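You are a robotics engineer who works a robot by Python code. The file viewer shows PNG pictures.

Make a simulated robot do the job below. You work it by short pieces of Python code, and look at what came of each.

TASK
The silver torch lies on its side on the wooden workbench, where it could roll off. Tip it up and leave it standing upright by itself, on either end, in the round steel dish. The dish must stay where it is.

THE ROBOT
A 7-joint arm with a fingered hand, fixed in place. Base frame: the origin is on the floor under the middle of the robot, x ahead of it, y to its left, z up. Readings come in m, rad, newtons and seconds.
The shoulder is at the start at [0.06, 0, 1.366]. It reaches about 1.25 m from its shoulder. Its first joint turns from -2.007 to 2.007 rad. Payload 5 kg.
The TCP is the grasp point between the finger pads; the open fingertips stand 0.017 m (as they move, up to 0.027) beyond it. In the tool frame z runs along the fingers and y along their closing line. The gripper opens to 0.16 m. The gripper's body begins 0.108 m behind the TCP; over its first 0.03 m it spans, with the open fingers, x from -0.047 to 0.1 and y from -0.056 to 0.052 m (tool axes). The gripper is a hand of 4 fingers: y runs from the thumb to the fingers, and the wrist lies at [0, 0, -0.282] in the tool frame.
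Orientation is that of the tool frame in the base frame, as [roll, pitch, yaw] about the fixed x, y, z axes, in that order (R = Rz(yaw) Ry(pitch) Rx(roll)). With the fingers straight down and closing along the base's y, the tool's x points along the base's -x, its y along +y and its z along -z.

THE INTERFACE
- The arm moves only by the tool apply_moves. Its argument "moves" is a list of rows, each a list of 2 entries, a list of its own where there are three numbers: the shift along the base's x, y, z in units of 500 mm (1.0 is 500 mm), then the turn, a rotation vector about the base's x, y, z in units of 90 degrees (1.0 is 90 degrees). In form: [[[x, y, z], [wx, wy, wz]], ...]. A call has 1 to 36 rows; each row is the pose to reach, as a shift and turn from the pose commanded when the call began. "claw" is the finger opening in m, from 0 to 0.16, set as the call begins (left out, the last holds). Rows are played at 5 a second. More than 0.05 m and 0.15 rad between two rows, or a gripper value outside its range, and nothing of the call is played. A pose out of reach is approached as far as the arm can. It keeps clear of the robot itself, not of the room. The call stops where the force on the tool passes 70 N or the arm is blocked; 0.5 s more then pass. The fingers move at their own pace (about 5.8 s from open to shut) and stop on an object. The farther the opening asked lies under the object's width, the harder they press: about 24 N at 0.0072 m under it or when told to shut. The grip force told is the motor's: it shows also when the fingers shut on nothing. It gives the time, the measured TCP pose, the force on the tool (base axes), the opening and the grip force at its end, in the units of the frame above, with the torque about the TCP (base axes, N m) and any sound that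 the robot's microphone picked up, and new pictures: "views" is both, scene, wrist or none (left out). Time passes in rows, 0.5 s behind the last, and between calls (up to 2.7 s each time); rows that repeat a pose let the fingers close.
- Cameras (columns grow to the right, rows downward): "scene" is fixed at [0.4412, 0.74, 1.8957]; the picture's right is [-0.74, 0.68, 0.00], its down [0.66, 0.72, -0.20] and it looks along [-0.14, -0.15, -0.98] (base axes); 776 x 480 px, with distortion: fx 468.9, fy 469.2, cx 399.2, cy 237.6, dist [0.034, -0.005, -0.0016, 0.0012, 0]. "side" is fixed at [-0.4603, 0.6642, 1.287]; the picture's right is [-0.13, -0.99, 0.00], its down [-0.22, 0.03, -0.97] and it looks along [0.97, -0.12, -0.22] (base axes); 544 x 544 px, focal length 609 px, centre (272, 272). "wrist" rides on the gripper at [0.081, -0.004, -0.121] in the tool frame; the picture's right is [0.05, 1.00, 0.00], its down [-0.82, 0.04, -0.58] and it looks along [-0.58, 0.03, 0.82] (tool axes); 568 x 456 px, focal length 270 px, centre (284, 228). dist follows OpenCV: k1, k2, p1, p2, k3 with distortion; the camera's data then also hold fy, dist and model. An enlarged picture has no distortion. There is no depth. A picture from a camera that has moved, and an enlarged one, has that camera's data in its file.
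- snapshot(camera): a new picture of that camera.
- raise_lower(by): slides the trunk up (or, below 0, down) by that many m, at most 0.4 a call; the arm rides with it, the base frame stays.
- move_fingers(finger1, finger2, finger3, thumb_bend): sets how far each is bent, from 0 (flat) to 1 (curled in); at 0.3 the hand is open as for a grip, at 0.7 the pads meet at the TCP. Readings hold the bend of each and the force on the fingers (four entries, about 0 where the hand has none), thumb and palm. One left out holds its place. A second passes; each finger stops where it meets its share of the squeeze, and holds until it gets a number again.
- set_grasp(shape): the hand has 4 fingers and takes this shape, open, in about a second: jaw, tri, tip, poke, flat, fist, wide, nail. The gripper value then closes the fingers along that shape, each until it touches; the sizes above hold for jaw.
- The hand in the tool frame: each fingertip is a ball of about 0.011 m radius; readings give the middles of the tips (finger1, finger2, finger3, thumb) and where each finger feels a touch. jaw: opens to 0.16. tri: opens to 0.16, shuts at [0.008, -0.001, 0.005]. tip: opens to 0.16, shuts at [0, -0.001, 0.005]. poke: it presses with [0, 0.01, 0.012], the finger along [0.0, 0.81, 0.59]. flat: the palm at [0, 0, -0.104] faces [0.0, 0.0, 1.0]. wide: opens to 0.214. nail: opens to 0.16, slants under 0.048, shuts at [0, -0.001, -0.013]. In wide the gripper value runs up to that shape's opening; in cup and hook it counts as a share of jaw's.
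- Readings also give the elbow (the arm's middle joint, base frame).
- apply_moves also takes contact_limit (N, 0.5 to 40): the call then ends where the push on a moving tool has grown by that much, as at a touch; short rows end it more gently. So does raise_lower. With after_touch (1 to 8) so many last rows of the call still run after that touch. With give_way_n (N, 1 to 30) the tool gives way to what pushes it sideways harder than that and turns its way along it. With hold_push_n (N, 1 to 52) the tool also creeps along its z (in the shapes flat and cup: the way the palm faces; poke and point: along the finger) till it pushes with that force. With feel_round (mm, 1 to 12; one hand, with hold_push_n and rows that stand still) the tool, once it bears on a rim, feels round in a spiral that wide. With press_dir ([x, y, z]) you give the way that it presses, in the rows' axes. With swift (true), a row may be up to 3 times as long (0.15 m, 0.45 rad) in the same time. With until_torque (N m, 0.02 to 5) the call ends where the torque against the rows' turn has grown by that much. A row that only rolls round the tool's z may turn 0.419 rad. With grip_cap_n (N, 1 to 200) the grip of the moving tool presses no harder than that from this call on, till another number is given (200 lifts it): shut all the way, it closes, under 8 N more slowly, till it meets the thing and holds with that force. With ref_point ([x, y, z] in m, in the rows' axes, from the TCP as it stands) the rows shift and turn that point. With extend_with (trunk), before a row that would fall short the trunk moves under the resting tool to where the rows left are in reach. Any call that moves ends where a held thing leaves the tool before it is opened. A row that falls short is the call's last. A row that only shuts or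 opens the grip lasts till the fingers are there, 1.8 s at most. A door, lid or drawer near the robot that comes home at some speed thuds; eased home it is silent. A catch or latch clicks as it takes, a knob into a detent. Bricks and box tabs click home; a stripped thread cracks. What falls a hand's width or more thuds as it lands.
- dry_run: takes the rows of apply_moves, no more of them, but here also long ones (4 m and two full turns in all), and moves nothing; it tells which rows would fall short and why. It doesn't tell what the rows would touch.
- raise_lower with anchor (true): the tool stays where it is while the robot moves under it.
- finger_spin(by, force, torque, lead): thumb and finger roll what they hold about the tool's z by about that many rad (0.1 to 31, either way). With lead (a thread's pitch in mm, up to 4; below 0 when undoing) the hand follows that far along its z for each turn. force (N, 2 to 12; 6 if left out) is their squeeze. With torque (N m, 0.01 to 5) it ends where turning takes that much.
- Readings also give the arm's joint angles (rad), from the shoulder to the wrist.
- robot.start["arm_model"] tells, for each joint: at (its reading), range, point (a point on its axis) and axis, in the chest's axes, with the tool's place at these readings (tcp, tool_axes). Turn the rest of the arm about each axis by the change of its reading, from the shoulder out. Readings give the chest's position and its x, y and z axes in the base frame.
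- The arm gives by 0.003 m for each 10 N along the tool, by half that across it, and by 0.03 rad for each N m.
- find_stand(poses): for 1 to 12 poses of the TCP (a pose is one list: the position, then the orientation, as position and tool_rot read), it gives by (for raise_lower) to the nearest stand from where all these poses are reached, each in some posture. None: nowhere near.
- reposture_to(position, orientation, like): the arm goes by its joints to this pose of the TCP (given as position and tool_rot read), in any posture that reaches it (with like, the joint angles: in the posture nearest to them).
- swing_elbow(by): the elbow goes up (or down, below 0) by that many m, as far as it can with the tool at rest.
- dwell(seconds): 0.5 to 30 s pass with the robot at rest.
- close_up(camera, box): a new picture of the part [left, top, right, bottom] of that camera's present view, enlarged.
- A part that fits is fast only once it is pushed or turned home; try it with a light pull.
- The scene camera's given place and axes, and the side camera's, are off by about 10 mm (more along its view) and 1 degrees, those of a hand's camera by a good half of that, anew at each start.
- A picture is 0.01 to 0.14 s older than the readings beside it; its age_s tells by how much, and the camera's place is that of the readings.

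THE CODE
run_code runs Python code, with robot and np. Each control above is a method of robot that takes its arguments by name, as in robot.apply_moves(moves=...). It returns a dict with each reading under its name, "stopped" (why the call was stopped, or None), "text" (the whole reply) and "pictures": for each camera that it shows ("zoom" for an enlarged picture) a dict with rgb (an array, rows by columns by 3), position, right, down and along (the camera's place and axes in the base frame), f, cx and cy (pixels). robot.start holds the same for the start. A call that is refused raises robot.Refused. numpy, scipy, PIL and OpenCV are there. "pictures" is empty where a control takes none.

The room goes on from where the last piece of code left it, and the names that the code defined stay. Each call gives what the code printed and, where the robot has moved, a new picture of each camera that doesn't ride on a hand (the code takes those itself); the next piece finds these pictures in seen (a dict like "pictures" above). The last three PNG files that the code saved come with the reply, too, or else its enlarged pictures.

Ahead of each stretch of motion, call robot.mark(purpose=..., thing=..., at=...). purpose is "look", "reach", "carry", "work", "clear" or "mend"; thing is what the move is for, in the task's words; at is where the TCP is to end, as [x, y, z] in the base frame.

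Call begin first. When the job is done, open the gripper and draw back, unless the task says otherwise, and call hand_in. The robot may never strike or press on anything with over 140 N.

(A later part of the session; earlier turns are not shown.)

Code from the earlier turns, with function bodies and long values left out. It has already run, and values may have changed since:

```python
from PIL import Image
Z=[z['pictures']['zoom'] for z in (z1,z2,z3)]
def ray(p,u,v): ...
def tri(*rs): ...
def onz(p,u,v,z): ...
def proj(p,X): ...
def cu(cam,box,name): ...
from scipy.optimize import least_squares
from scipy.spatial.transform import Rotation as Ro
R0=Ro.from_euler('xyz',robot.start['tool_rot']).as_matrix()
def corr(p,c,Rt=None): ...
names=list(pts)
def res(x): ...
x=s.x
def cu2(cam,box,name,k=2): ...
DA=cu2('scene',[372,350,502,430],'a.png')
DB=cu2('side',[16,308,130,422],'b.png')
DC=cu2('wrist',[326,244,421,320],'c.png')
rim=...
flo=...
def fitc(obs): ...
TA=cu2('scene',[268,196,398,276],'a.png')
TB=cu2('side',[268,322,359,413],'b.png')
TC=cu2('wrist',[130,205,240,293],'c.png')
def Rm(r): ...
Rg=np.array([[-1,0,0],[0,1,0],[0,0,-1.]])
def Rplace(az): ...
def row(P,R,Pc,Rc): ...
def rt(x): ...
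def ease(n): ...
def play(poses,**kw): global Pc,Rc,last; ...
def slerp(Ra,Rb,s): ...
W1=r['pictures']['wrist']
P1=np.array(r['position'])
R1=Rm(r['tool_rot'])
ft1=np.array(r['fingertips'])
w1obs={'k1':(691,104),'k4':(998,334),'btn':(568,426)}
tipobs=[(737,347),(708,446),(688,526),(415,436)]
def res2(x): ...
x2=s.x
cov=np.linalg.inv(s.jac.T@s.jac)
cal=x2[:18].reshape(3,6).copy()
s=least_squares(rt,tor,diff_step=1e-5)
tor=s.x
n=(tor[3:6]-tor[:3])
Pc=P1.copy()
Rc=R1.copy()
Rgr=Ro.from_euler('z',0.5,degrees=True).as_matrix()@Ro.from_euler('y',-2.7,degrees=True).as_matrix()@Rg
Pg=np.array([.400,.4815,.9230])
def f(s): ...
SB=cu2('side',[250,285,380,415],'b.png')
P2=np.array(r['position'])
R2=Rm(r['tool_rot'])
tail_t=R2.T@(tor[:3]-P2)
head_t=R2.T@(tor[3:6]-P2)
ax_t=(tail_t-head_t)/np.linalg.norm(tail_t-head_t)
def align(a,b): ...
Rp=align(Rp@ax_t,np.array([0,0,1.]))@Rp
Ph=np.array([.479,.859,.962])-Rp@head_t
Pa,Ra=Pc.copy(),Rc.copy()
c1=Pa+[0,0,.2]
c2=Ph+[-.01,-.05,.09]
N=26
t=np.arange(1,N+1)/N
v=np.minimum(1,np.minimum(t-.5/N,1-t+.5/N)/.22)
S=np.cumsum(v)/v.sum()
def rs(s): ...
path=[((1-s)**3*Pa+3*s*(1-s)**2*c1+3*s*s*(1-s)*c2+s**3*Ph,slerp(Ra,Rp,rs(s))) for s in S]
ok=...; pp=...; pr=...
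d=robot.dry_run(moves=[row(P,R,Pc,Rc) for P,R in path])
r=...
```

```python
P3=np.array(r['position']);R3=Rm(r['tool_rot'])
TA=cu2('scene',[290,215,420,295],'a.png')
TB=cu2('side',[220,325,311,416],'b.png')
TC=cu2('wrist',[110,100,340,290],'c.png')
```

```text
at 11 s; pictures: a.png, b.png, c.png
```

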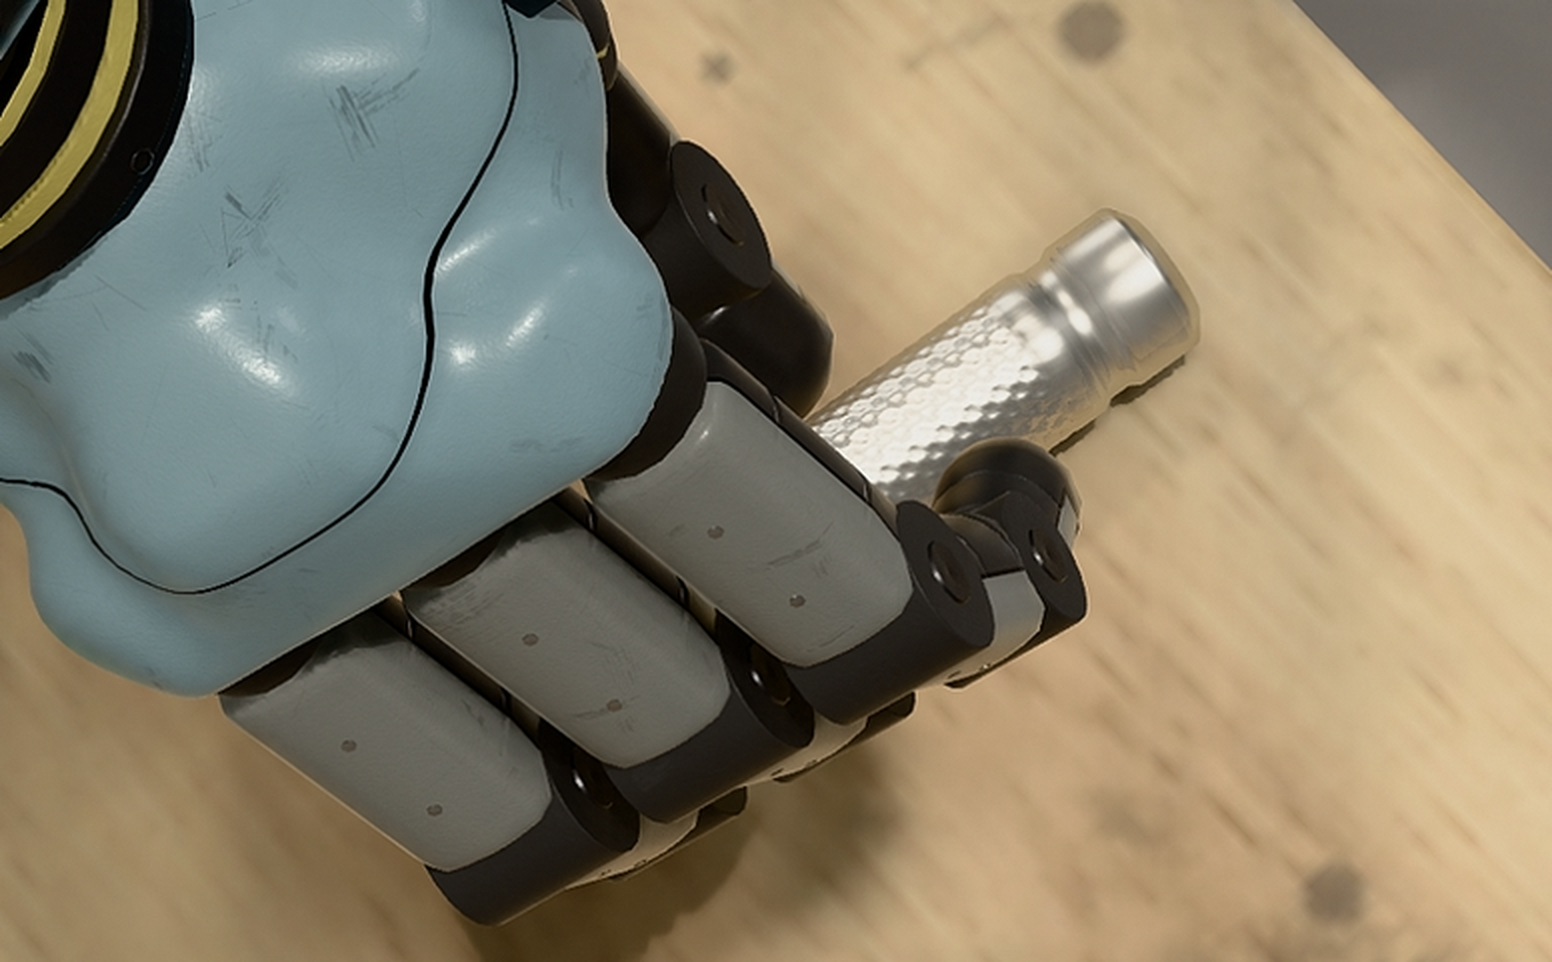

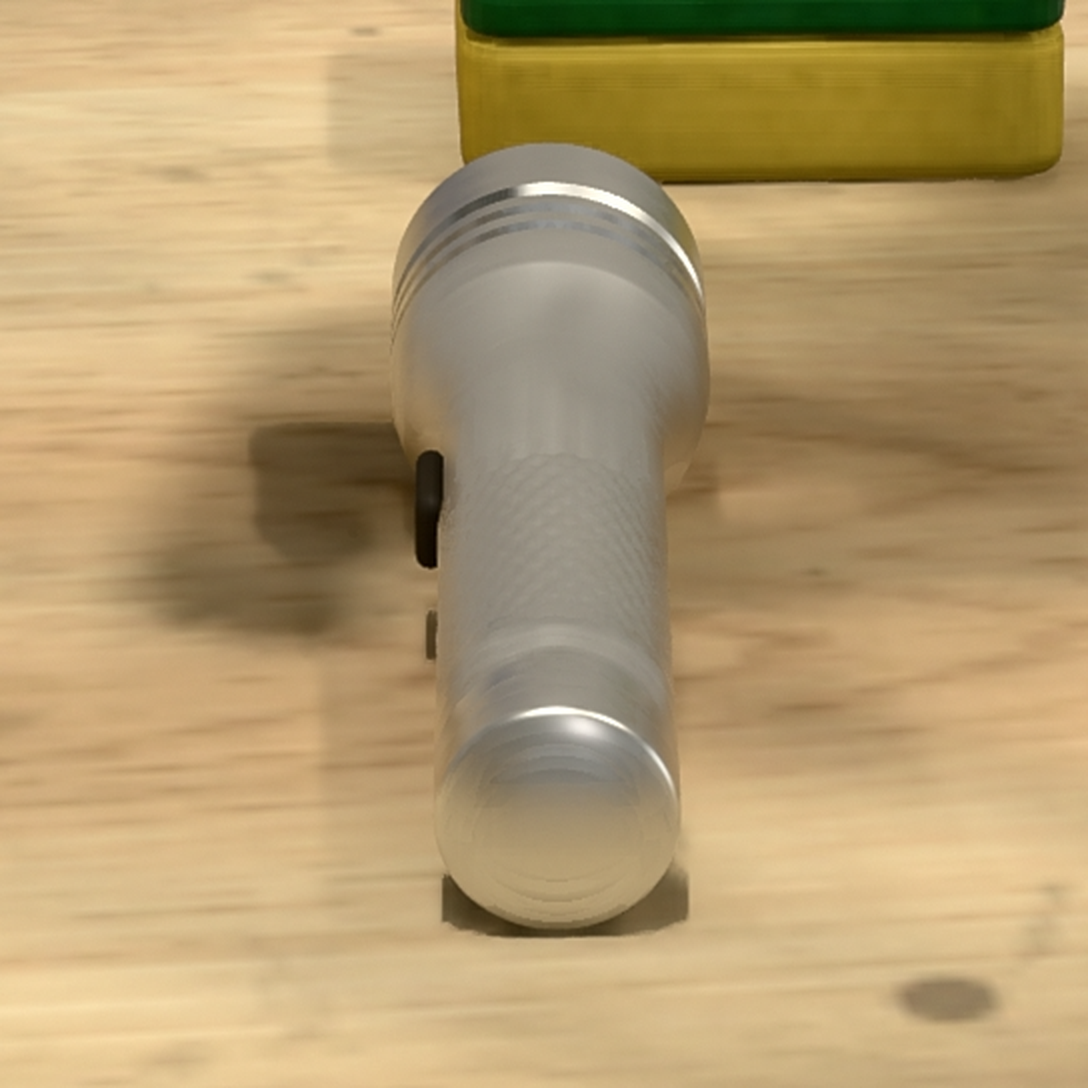

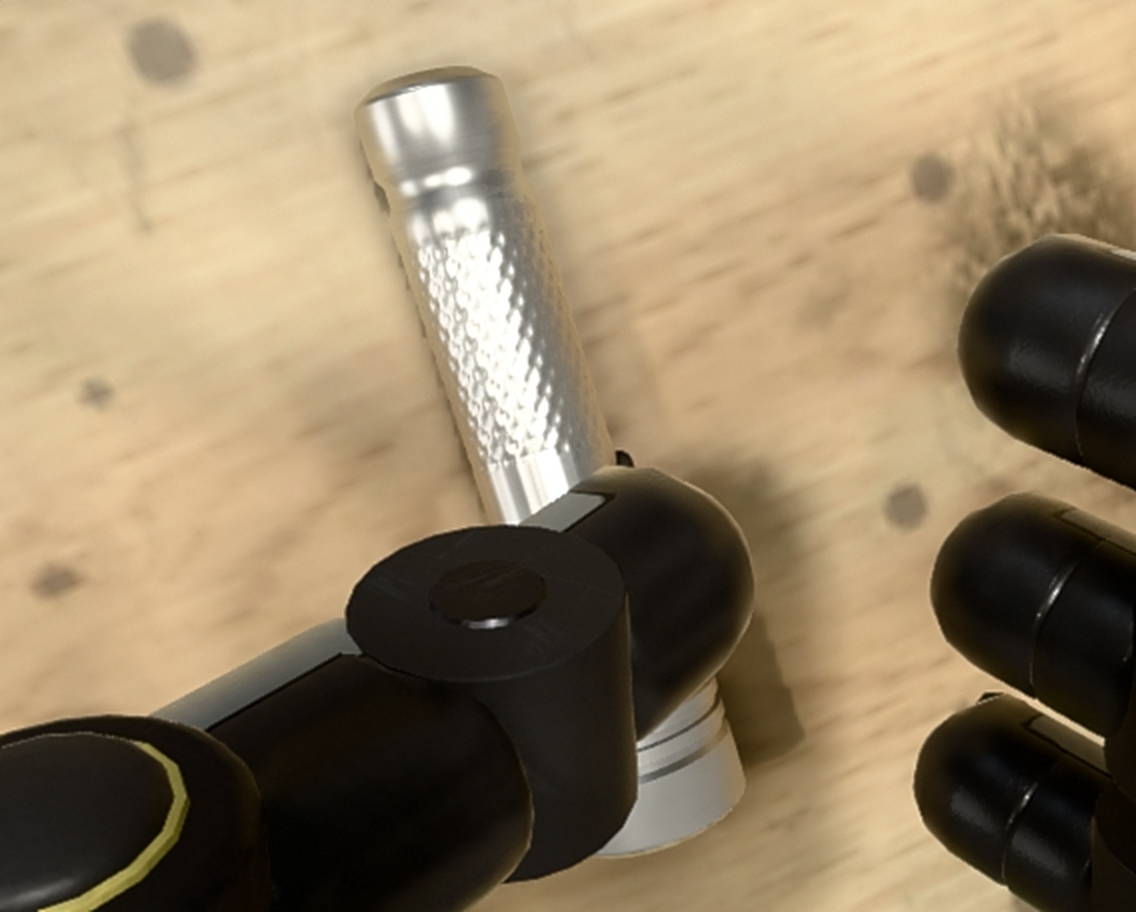

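```python
ct=[corr(TA,cal[0]),corr(TB,cal[1]),corr(TC,cal[2],R3)]
print('knot check',proj(ct[2],x2[19:22])*2,(161,50),proj(ct[2],x2[19+12:22+12])*2,(905,506))
body=[[(820,409),(1000,280),(1080,428)],[(441,600),(668,560),(439,700),(673,680)],[(410,270),(482,490),(545,235),(610,440)]]
head=[[],[(392,340),(707,330)],[(735,740)]]
tailc=[[(1103,209),(1198,338)],[(436,820),(680,815),(558,928),(558,708)],[(357,112),(430,84),(503,85)]]
headc=[[],[(550,143),(440,186),(660,185),(400,245)],[(620,855),(700,832),(740,797)]]
old=tor.copy()
def rt2(x):return np.r_[rt(x),(x[6:]-old[6:])*3000,(np.linalg.norm(x[3:6]-x[:3])-.159)*2000]
s=least_squares(rt2,[.335,.57,.915,.493,.55,.924,.0148,.022,.0148],diff_step=1e-5);tor=s.x
n=(tor[3:6]-tor[:3]);L=np.linalg.norm(n);n/=L;yaw=np.arctan2(n[1],n[0]);print(tor,np.abs(s.fun).max(),L,np.degrees(np.arcsin(n[2])),np.degrees(yaw))
no=(old[3:6]-old[:3]);no/=np.linalg.norm(no);i=names.index('btn');sb=(x2[19+3*i:22+3*i]-old[:3])@no;print('button at',sb)
S0=corr(Z[0],cal[0])
for u in [(382,231),(355,257),(361,235),(376,253)]:
    q=onz(S0,*u,x2[21+3*i]);print((q-old[:3])@no,q)
side=np.array([-np.sin(yaw),np.cos(yaw),0]);print(proj(ct[1],tor[:3]+sb*n+.0165*side)*2,(429,509))
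print(last.keys())
```

```text
knot check [165.288   46.6642] (161, 50) [903.3752 502.0088] (905, 506)
[0.3429 0.5651 0.9144 0.5013 0.5475 0.9236 0.0147 0.0219 0.0149] 1.5811614979625412 0.15961443532480096 3.299946038863094 -6.353352906925873
button at 0.0866390965434792
0.07855169645044528 [0.4178 0.4859 0.9356]
0.0948511842329299 [0.4341 0.4866 0.9356]
0.08641808157099685 [0.4257 0.481  0.9356]
0.08700201825023222 [0.4262 0.4915 0.9356]
[426.3728 506.3011] (429, 509)
dict_keys(['stopped', 'text', 'time_s', 'position', 'tool_rot', 'ft_force', 'torque', 'gripper_width', 'grasp_force', 'shape', 'bend', 'finger forces', 'fingertips', 'joint angles', 'elbow', "joints allow a turn about the tool's z of", 'trunk travel left (down, up)', 'chest position', 'chest axes', 'stopped in row 11', 'pictures'])
at 11 s; pictures: none, as the robot has not moved
```

```python
Rgr=Ro.from_euler('z',yaw).as_matrix()@Rg
Pg=tor[:3]+0.0717*n+.0005*side;Pg[2]=.9195;print(Pg)
robot.mark(purpose='mend',thing='silver torch',at=list(map(float,Pg)))
Pa,Ra=Pc.copy(),Rc.copy();Pe=Pg+[0,0,.04];M=Pg+[0,0,.1]
r=play([((1-s)**2*Pa+2*s*(1-s)*M+s*s*Pe,slerp(Ra,Rgr,min(1,s*1.1))) for s in ease(9)],claw=0.054,views='wrist')
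P4=np.array(r['position']);R4=Rm(r['tool_rot'])
TC=cu2('wrist',[120,70,460,342],'c.png')
TB=cu2('side',[210,305,321,416],'b.png')
c=corr(TC,cal[2],R4)
print([proj(c,tor[:3]+q*n+.0165*side)*2 for q in(.0785,.095)],[proj(c,tor[:3]+q*side)*2 for q in(-.0148,.0148)],[proj(c,tor[:3]+.13*n+q*side)*2 for q in(-.022,.022)])
```

```text
[0.4141 0.5577 0.9195]
time_s: 12.9
position: [0.413, 0.5562, 0.9597]
tool_rot: [-3.14, -0.001, 3.032]
ft_force: [0.0, 0.1, -0.6]
torque: [-0.02, 0.04, 0.01]
gripper_width: 0.0536
grasp_force: 0.1
shape: jaw
bend: [0.57, 0.57, 0.57, 0.57]
finger forces: [0.0, 0.0, 0.0, 0.0, 0.0, 0.1]
fingertips: [[0.0299, 0.0375, 0.0069], [-0.0001, 0.0375, 0.0076], [-0.0299, 0.0369, 0.0065], [0.0007, -0.04, 0.0042]]
joint angles: [-1.14, 0.922, -0.178, 1.784, 0.321, 0.466, -0.717]
elbow: [0.2428, 0.3811, 1.6333]
joints allow a turn about the tool's z of: [4.363, -3.491]
trunk travel left (down, up): [-0.721, 0.269]
chest position: [-0.0007, 0.0004, 1.3656]
chest axes: [[1.0, 0.0, -0.0002], [0.0, 1.0, -0.0005], [0.0002, 0.0005, 1.0]]
[array([642.4097, 445.7962]), array([633.8225, 515.684 ])] [array([496.3833, -19.3707]), array([687.104 ,  -7.2233])] [array([451.6793, 637.42  ]), array([641.6063, 645.5437])]
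at 13 s; pictures: scene, side, c.png, b.png
```

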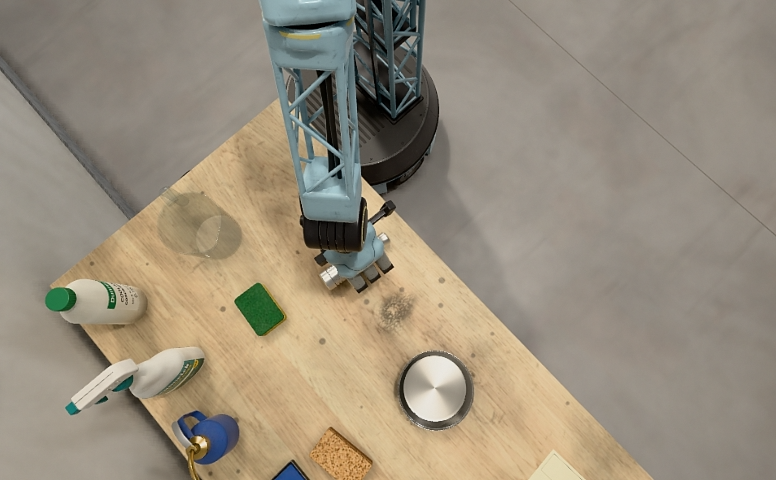

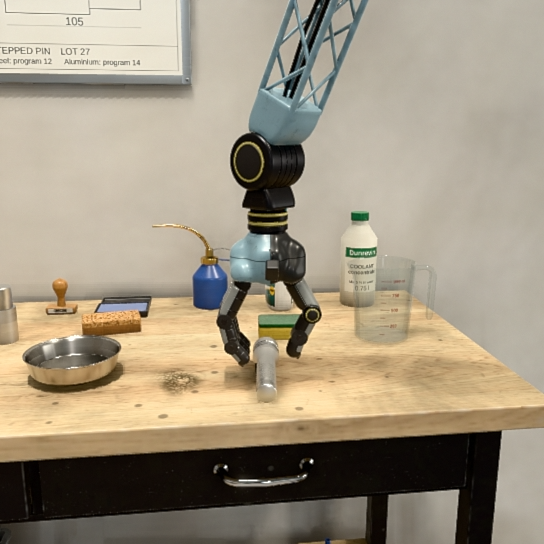

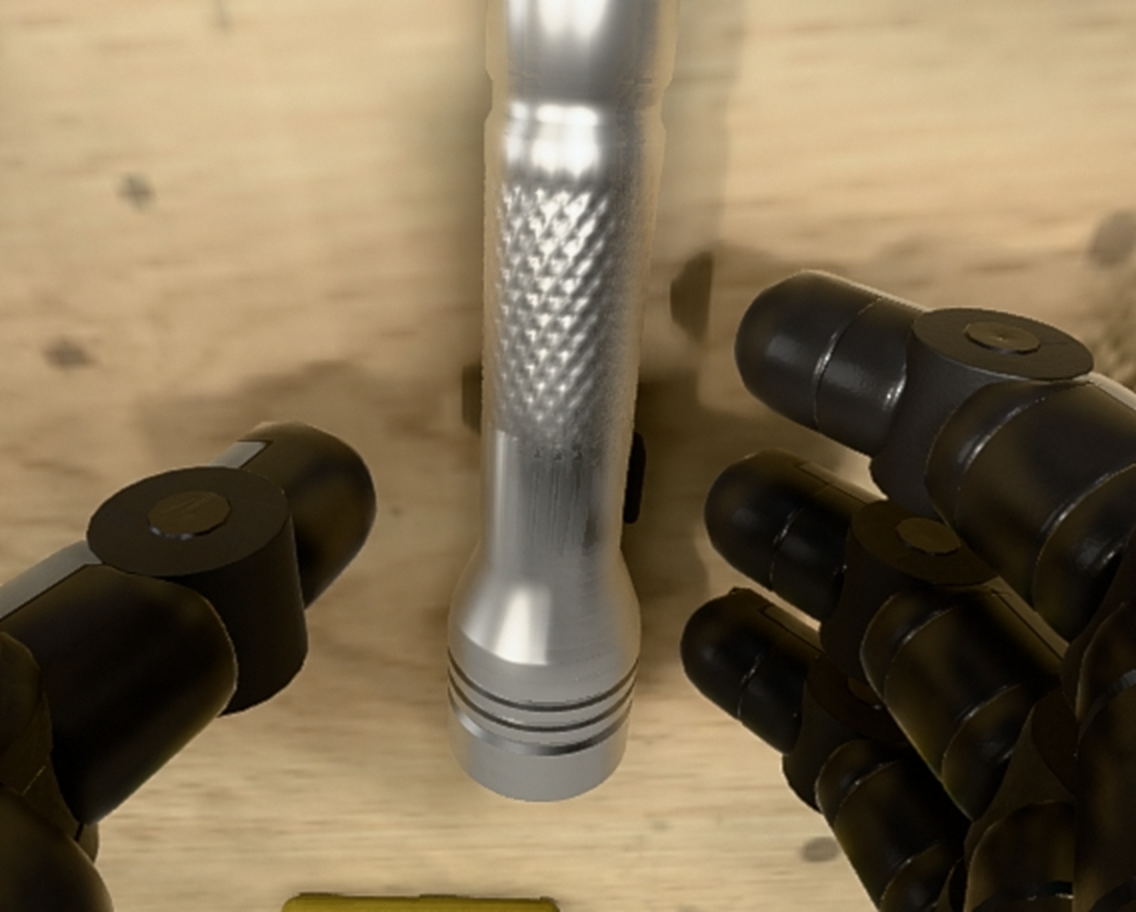

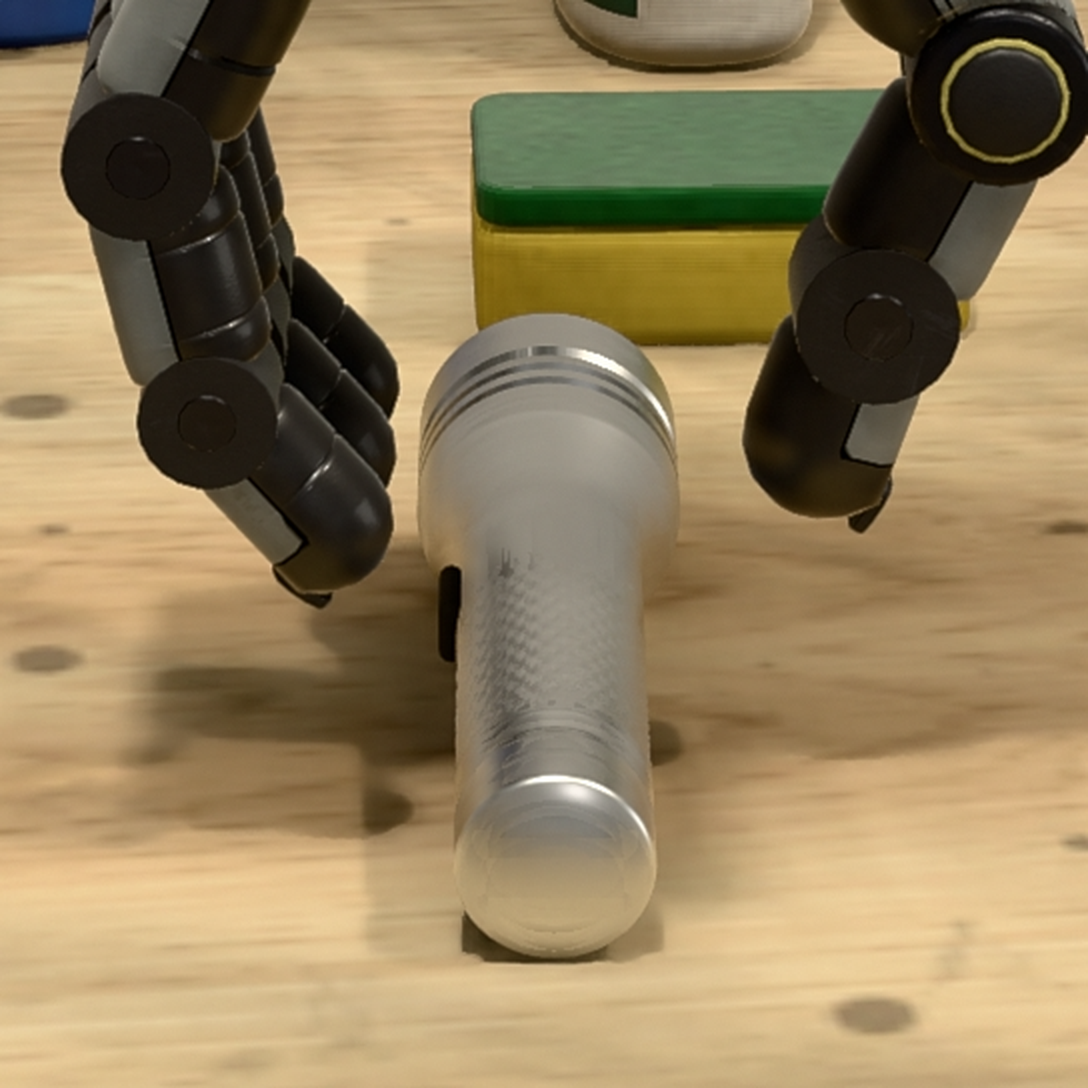

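```python
Pc=P4.copy();Rc=R4.copy();Pg=Pg+[-.0005,-.0006,-.0005]
Pa=Pc.copy()
r=play([(Pa+(Pg-Pa)*s,Rc) for s in (.25,.5,.75,.92,1)],contact_limit=4)
if np.linalg.norm(r['ft_force'])<8:
    r=play([(Pc,Rc)],claw=0.0,views='wrist')
    Image.fromarray(r['pictures']['wrist']['rgb']).resize((1136,912),Image.LANCZOS).save('w1.png')
TB=cu2('side',[210,305,321,416],'b.png')
```

```text
time_s: 15.0
position: [0.4145, 0.5569, 0.9186]
tool_rot: [-3.14, -0.002, 3.031]
ft_force: [-0.3, 0.6, 0.3]
torque: [-0.03, -0.04, 0.0]
gripper_width: 0.0536
grasp_force: 0.0
shape: jaw
bend: [0.57, 0.57, 0.57, 0.57]
finger forces: [0.0, 0.3, 0.0, 0.0, 0.0, 0.1]
fingertips: [[0.0299, 0.0375, 0.0069], [0.0, 0.0371, 0.0067], [-0.0299, 0.0369, 0.0065], [0.0007, -0.04, 0.0042]]
touch: [-, [-0.002, 0.037, 0.0194], -, -]
joint angles: [-1.133, 0.991, -0.169, 1.752, 0.347, 0.429, -0.738]
elbow: [0.2521, 0.3945, 1.6052]
joints allow a turn about the tool's z of: [4.363, -3.491]
trunk travel left (down, up): [-0.721, 0.269]
chest position: [-0.0009, 0.0001, 1.3651]
chest axes: [[1.0, 0.0, 0.0], [0.0, 1.0, -0.0003], [0.0, 0.0003, 1.0]]
time_s: 17.1
position: [0.4144, 0.5569, 0.9184]
tool_rot: [-3.14, -0.002, 3.031]
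ft_force: [0.9, 0.1, 0.7]
mean force: [-0.14, -0.28, 1.35]
torque: [0.05, 0.0, 0.01]
gripper_width: 0.0227
grasp_force: 24.3
shape: jaw
bend: [0.64, 0.64, 0.64, 0.65]
finger forces: [7.3, 10.6, 6.6, 0.0, 22.4, 0.0]
fingertips: [[0.0298, 0.0223, 0.0057], [0.0002, 0.022, 0.006], [-0.0304, 0.0219, 0.0059], [-0.0006, -0.0235, 0.0037]]
touch: [[0.0298, 0.0156, 0.0027], [0.0001, 0.016, 0.0075], [-0.0295, 0.0149, 0.003], [0.0001, -0.0145, 0.0017]]
joint angles: [-1.133, 0.991, -0.169, 1.752, 0.347, 0.429, -0.738]
elbow: [0.2521, 0.3945, 1.6052]
joints allow a turn about the tool's z of: [4.363, -3.491]
trunk travel left (down, up): [-0.721, 0.269]
chest position: [-0.0008, 0.0002, 1.365]
chest axes: [[1.0, 0.0, -0.0001], [0.0, 1.0, -0.0003], [0.0001, 0.0003, 1.0]]
at 17 s; pictures: scene, side, w1.png, b.png
```

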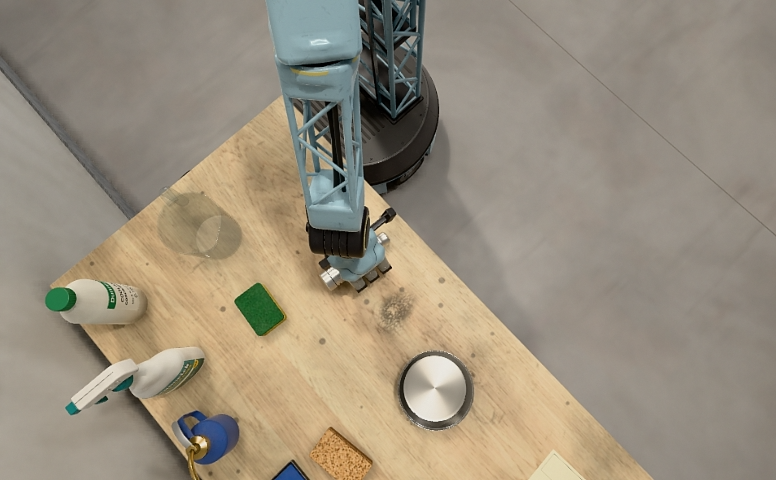

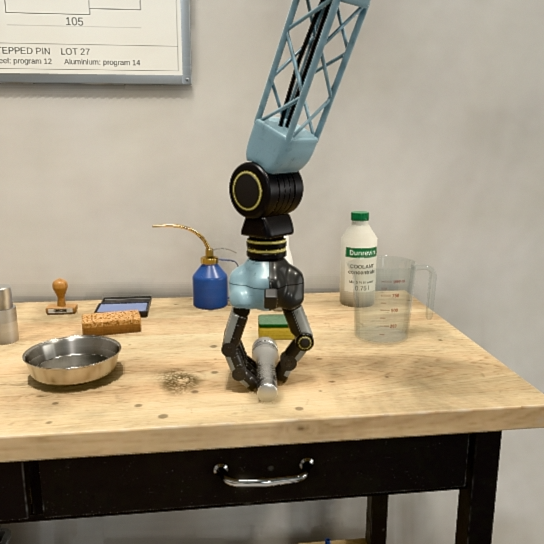

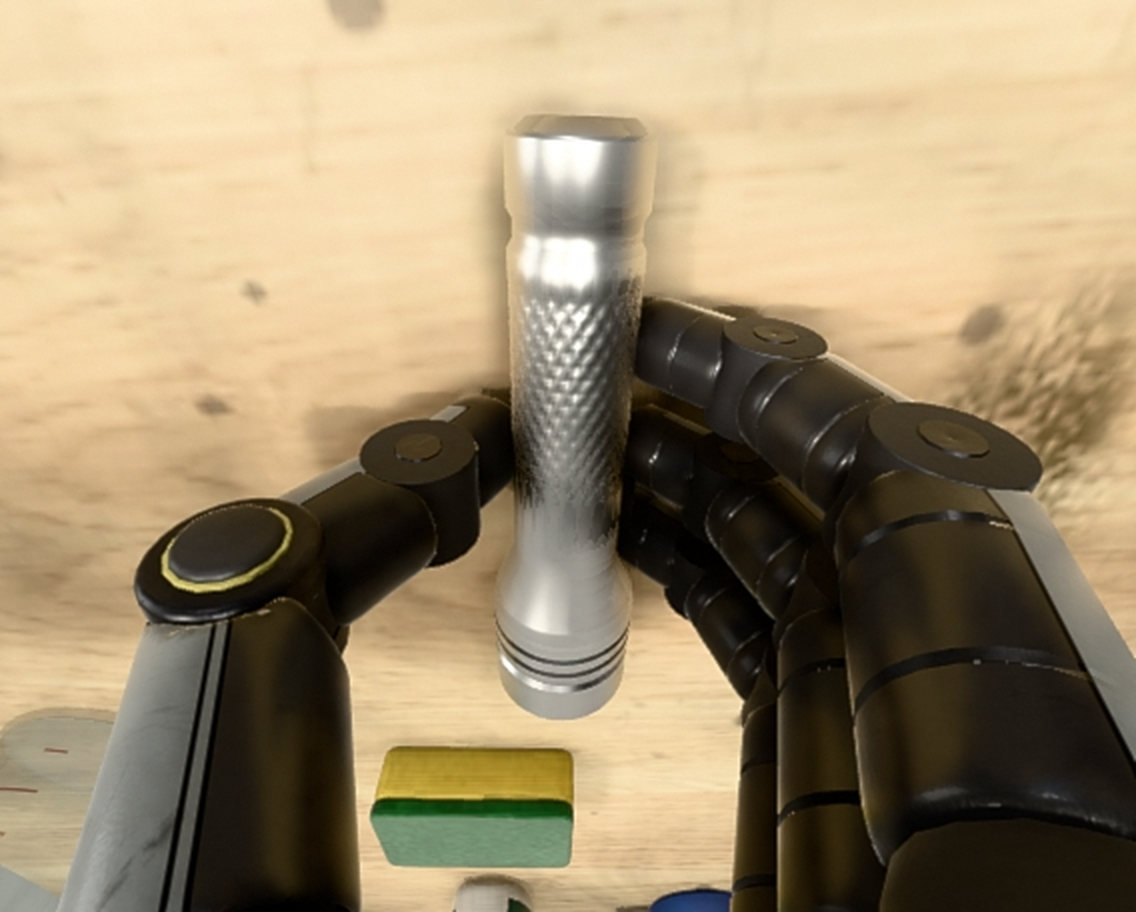

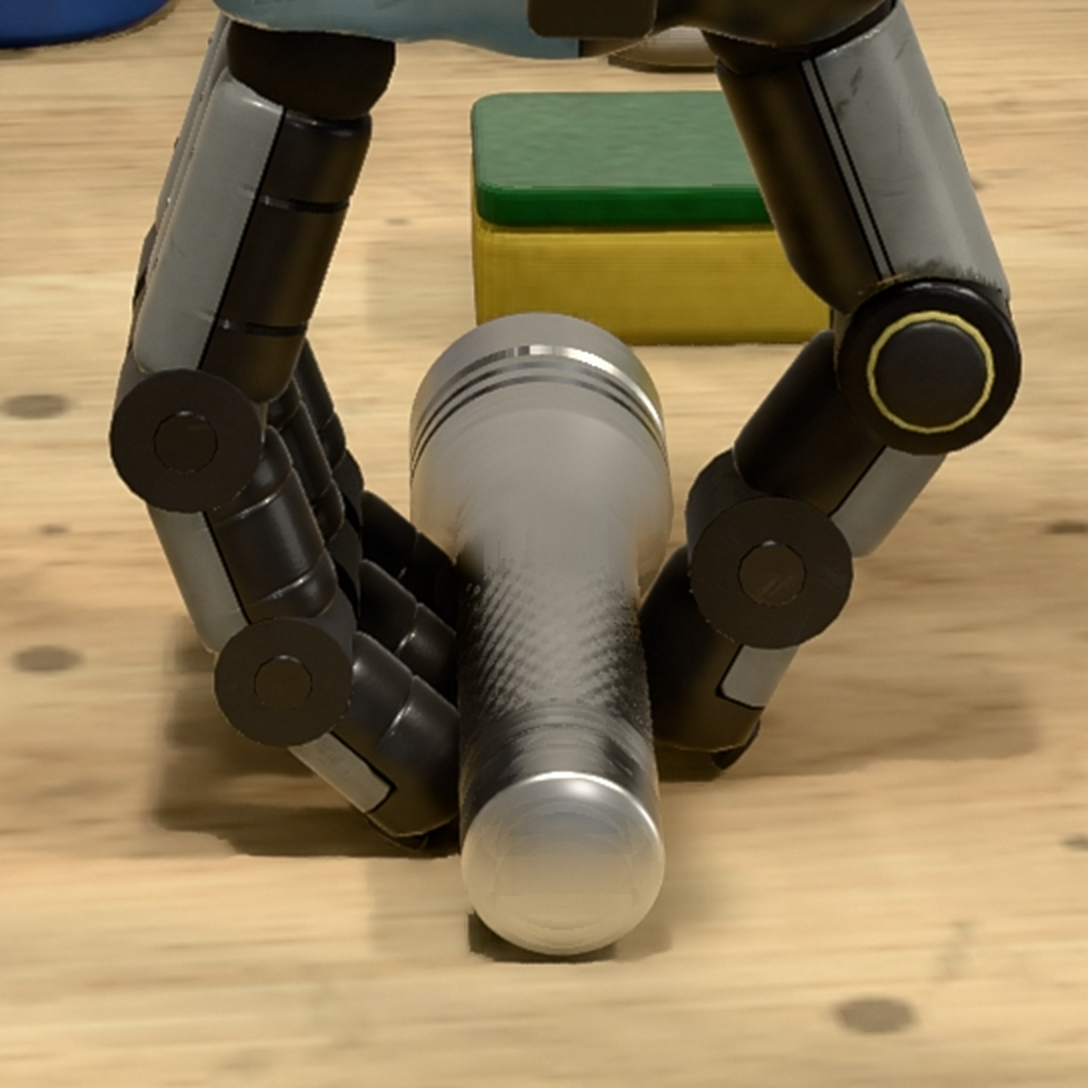

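```python
P5=np.array(r['position']);R5=Rm(r['tool_rot']);W5=r['pictures']['wrist']
robot.mark(purpose='carry',thing='silver torch',at=[.479,.859,1.0])
Pa=Pc.copy()
r=play([(Pa+[0,0,h],Rc) for h in (.004,.012,.021,.028,.03,.03)],views='wrist')
W6=r['pictures']['wrist'];Image.fromarray(W6['rgb']).resize((1136,912),Image.LANCZOS).save('w1.png')
TB=cu2('side',[210,295,321,406],'b.png')
```

```text
time_s: 18.4
position: [0.4147, 0.5581, 0.9489]
tool_rot: [3.141, -0.002, 3.031]
ft_force: [0.6, -0.5, -2.2]
torque: [0.0, 0.05, 0.04]
gripper_width: 0.0223
grasp_force: 24.0
shape: jaw
bend: [0.64, 0.64, 0.64, 0.65]
finger forces: [7.3, 8.0, 7.1, 0.0, 22.1, 0.1]
fingertips: [[0.0298, 0.0223, 0.0057], [-0.0006, 0.0224, 0.0073], [-0.0304, 0.0219, 0.0059], [-0.0006, -0.0235, 0.0037]]
touch: [[0.03, 0.0157, 0.0038], [0.0003, 0.0153, 0.0047], [-0.0299, 0.0158, 0.0036], [-0.0007, -0.0145, 0.0008]]
joint angles: [-1.14, 0.941, -0.18, 1.77, 0.333, 0.463, -0.726]
elbow: [0.2463, 0.3883, 1.6227]
joints allow a turn about the tool's z of: [4.363, -3.491]
trunk travel left (down, up): [-0.721, 0.269]
chest position: [-0.0008, 0.0003, 1.3651]
chest axes: [[1.0, 0.0, -0.0001], [0.0, 1.0, -0.0004], [0.0001, 0.0004, 1.0]]
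at 18 s; pictures: scene, side, w1.png, b.png
```

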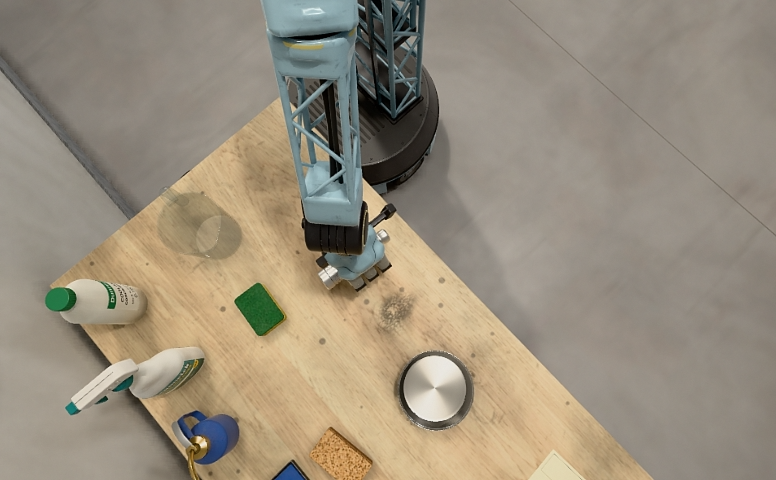

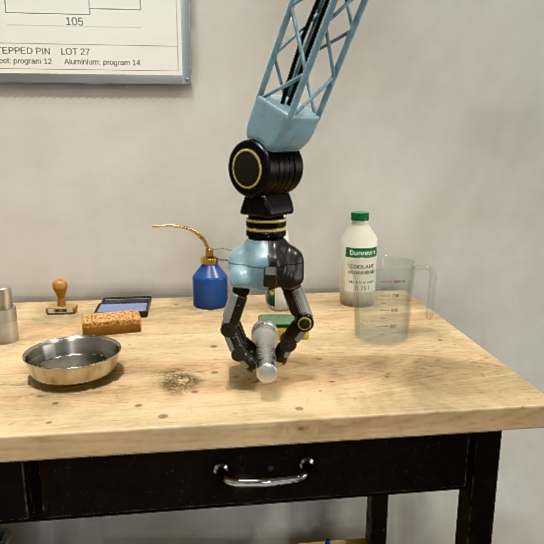

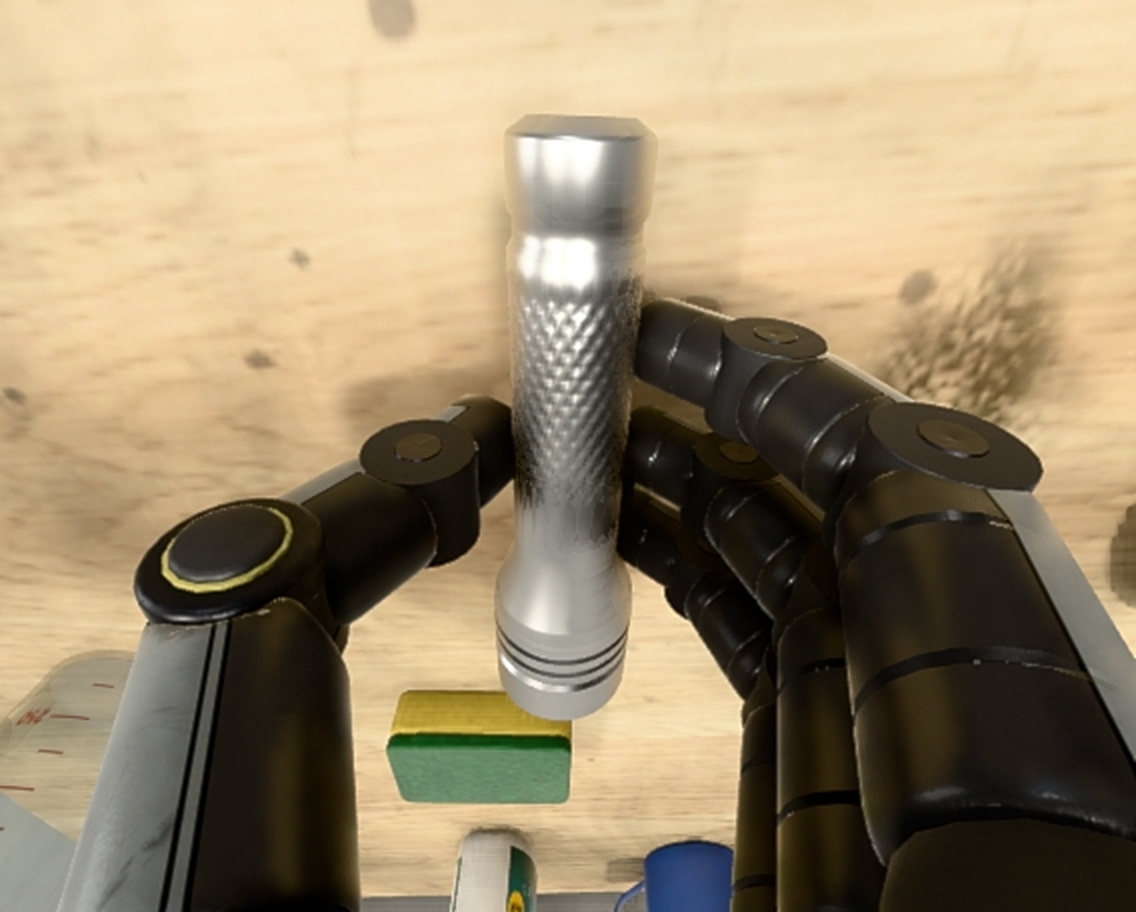

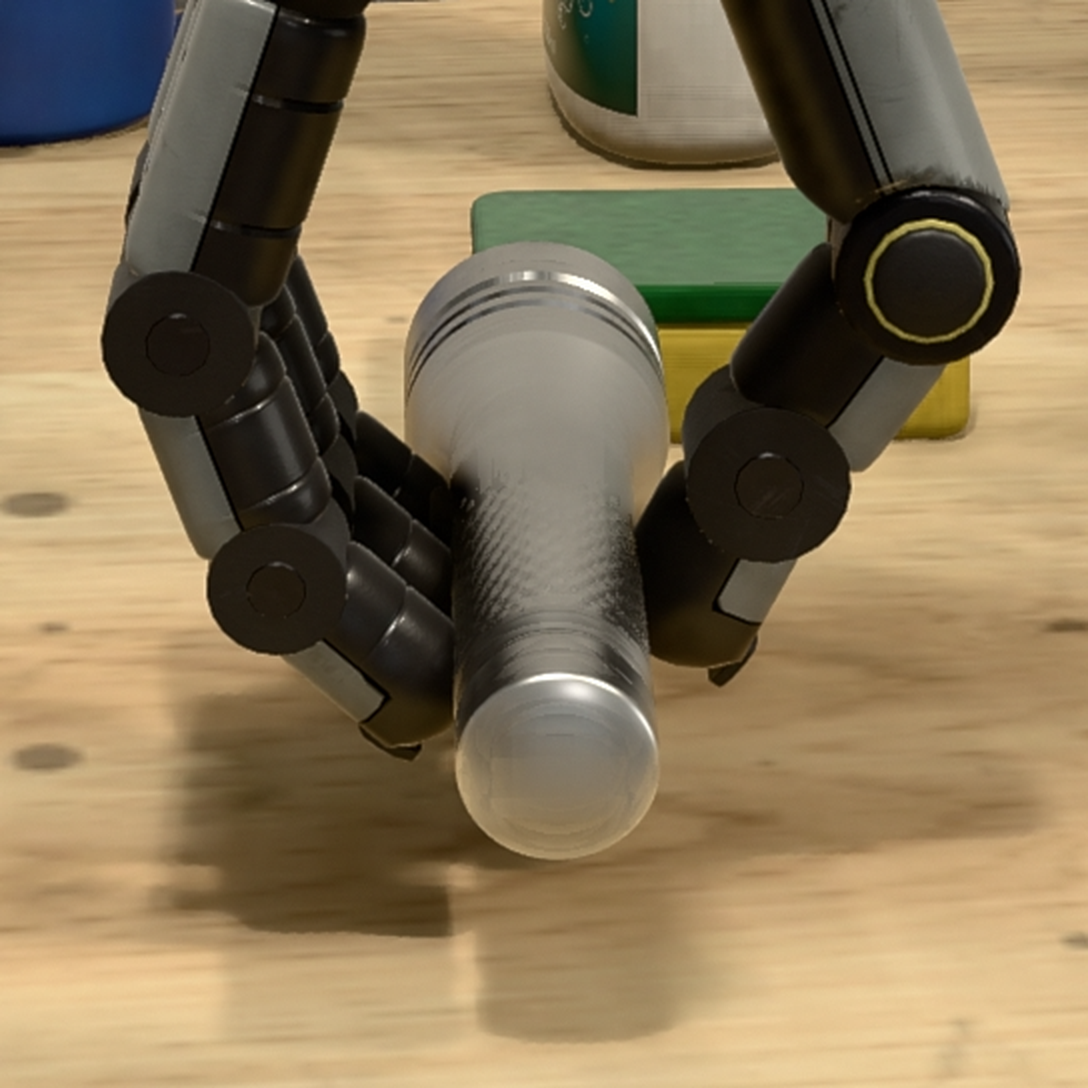

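```python
tail_t=R5.T@(tor[:3]-.001*side+[0,0,.0007]-P5);head_t=R5.T@(tor[3:6]+.0015*side-P5);ax_t=(tail_t-head_t)/np.linalg.norm(tail_t-head_t)
print(tail_t,head_t,ax_t)
Rp=Rplace(85);Rp=align(Rp@ax_t,np.array([0,0,1.]))@Rp
Pa,Ra=Pc.copy(),Rc.copy();Ha=Pa+Ra@head_t;He=np.array([.479,.859,.955])
c1=Ha+[0,.03,.025];c2=He+[0,-.03,.035]
N=30;t=np.arange(1,N+1)/N
v=np.minimum(1,np.minimum(t-.5/N,1-t+.5/N)/.2);S=np.cumsum(v)/v.sum()
def rs(s):
    g=np.linspace(0,1,501);w=np.clip((.97-g)/.15,0,1);return np.interp(s,g,np.cumsum(w)/w.sum())
path=[]
for s in S:
    R=slerp(Ra,Rp,rs(s));H=(1-s)**3*Ha+3*s*(1-s)**2*c1+3*s*s*(1-s)*c2+s**3*He;path.append((H-R@head_t,R))
pp,pr=Pa,Ra;ok=True
for P,R in path:
    dp=np.linalg.norm(P-pp);dr=Ro.from_matrix(R@pr.T).magnitude();ok&=dp<.05 and dr<.15
    H=P+R@head_t;low=H[2]-.022*np.linalg.norm((R@ax_t)[:2])
    if np.linalg.norm(H[:2]-He[:2])<.11: ok&=low>.954
    print(H,round(low,3),P-.282*R[:,2],round(dp,3),round(dr,3));pp,pr=P,R
d=robot.dry_run(moves=[row(P,R,Pc,Rc) for P,R in path+[(path[-1][0]-[0,0,.05],Rp)]]);print(d['text'],ok)
if ok and 'every row is in reach' in d['text']:
    robot.mark(purpose='carry',thing='silver torch',at=list(map(float,path[-1][0]-[0,0,.0434])))
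    r=play(path,views='wrist')
    W7=r['pictures']['wrist'];Image.fromarray(W7['rgb']).resize((1136,912),Image.LANCZOS).save('w1.png')
    HB=cu2('side',[0,220,180,400],'b.png');HA=cu2('scene',[350,335,540,452],'a.png')
```

```text
[ 0.072  -0.0007  0.0034] [-0.0874  0.0017 -0.0054] [ 0.9984 -0.0153  0.0552]
[0.5006 0.5495 0.9545] 0.933 [0.4159 0.5561 1.2319] 0.001 0.013
[0.5006 0.5506 0.9553] 0.933 [0.4196 0.5539 1.2339] 0.003 0.025
[0.5006 0.5526 0.9566] 0.935 [0.4257 0.5504 1.2368] 0.005 0.041
[0.5004 0.5562 0.9583] 0.936 [0.4339 0.5458 1.2405] 0.008 0.058
[0.5002 0.5617 0.9604] 0.939 [0.4442 0.5405 1.2443] 0.011 0.074
[0.4997 0.5699 0.9629] 0.941 [0.456  0.5347 1.2476] 0.014 0.091
[0.499  0.5805 0.9654] 0.944 [0.4679 0.5294 1.2493] 0.017 0.099
[0.4982 0.5926 0.9678] 0.947 [0.4786 0.5251 1.2492] 0.017 0.099
[0.4973 0.606  0.9699] 0.949 [0.4882 0.5217 1.2473] 0.018 0.099
[0.4962 0.6206 0.9717] 0.952 [0.4965 0.5191 1.2435] 0.019 0.099
[0.495  0.6362 0.9734] 0.954 [0.5033 0.5175 1.2379] 0.019 0.099
[0.4938 0.6525 0.9747] 0.956 [0.5088 0.5167 1.2307] 0.019 0.099
[0.4925 0.6694 0.9758] 0.958 [0.5128 0.5168 1.2217] 0.019 0.099
[0.4912 0.6866 0.9766] 0.96 [0.5152 0.5177 1.2112] 0.018 0.099
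[0.4898 0.7041 0.9771] 0.962 [0.5162 0.5193 1.1992] 0.018 0.099
[0.4885 0.7216 0.9773] 0.963 [0.5156 0.5217 1.1859] 0.017 0.099
[0.4871 0.7388 0.9772] 0.965 [0.5135 0.5248 1.1713] 0.016 0.099
[0.4858 0.7557 0.9767] 0.966 [0.5099 0.5285 1.1555] 0.015 0.099
[0.4846 0.772  0.9759] 0.966 [0.5048 0.5328 1.1388] 0.014 0.099
[0.4834 0.7876 0.9747] 0.967 [0.4983 0.5376 1.1213] 0.013 0.099
[0.4824 0.8022 0.9732] 0.967 [0.4905 0.5429 1.103 ] 0.011 0.099
[0.4814 0.8156 0.9712] 0.967 [0.4815 0.5484 1.0842] 0.01 0.099
[0.4806 0.8277 0.9688] 0.966 [0.4715 0.5543 1.0653] 0.009 0.097
[0.4799 0.8383 0.966 ] 0.965 [0.4629 0.561  1.0497] 0.008 0.076
[0.4795 0.8465 0.9631] 0.963 [0.4573 0.5674 1.0392] 0.007 0.045
[0.4792 0.852  0.9604] 0.96 [0.4548 0.5723 1.0332] 0.005 0.02
[0.4791 0.8556 0.9581] 0.958 [0.4541 0.5756 1.0301] 0.004 0.005
[0.479  0.8576 0.9564] 0.956 [0.454  0.5777 1.0284] 0.003 0.0
[0.479  0.8587 0.9554] 0.955 [0.454  0.5788 1.0273] 0.002 0.0
[0.479 0.859 0.955] 0.955 [0.454  0.5791 1.027 ] 0.0 0.0
every row is in reach
fingertips at the last pose, as now bent (base frame): [[0.503, 0.862, 1.023], [0.502, 0.865, 0.993], [0.502, 0.865, 0.963], [0.457, 0.866, 0.993]] True
time_s: 25.2
position: [0.4799, 0.8592, 1.0411]
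tool_rot: [-0.305, -1.515, -1.356]
ft_force: [-0.3, -0.3, -1.6]
torque: [-0.01, -0.01, 0.0]
gripper_width: 0.0227
grasp_force: 23.9
shape: jaw
bend: [0.64, 0.64, 0.65, 0.65]
finger forces: [7.5, 8.3, 7.7, 0.0, 22.3, 0.0]
fingertips: [[0.0298, 0.0223, 0.0057], [0.0002, 0.0222, 0.0061], [-0.0298, 0.0226, 0.0056], [-0.0006, -0.0235, 0.0037]]
touch: [[0.0297, 0.0141, 0.0038], [-0.0002, 0.0135, 0.0037], [-0.0309, 0.0137, 0.0031], [-0.0002, -0.0137, 0.0016]]
joint angles: [-0.288, 1.782, 1.114, 1.442, 2.009, 0.623, -2.089]
elbow: [0.5131, 0.1741, 1.2418]
joints allow a turn about the tool's z of: [0.698, -1.92]
trunk travel left (down, up): [-0.721, 0.269]
chest position: [-0.0007, 0.0002, 1.3657]
chest axes: [[1.0, 0.0, -0.0002], [0.0, 1.0, -0.0004], [0.0002, 0.0004, 1.0]]
at 25 s; pictures: scene, side, w1.png, b.png, a.png
```

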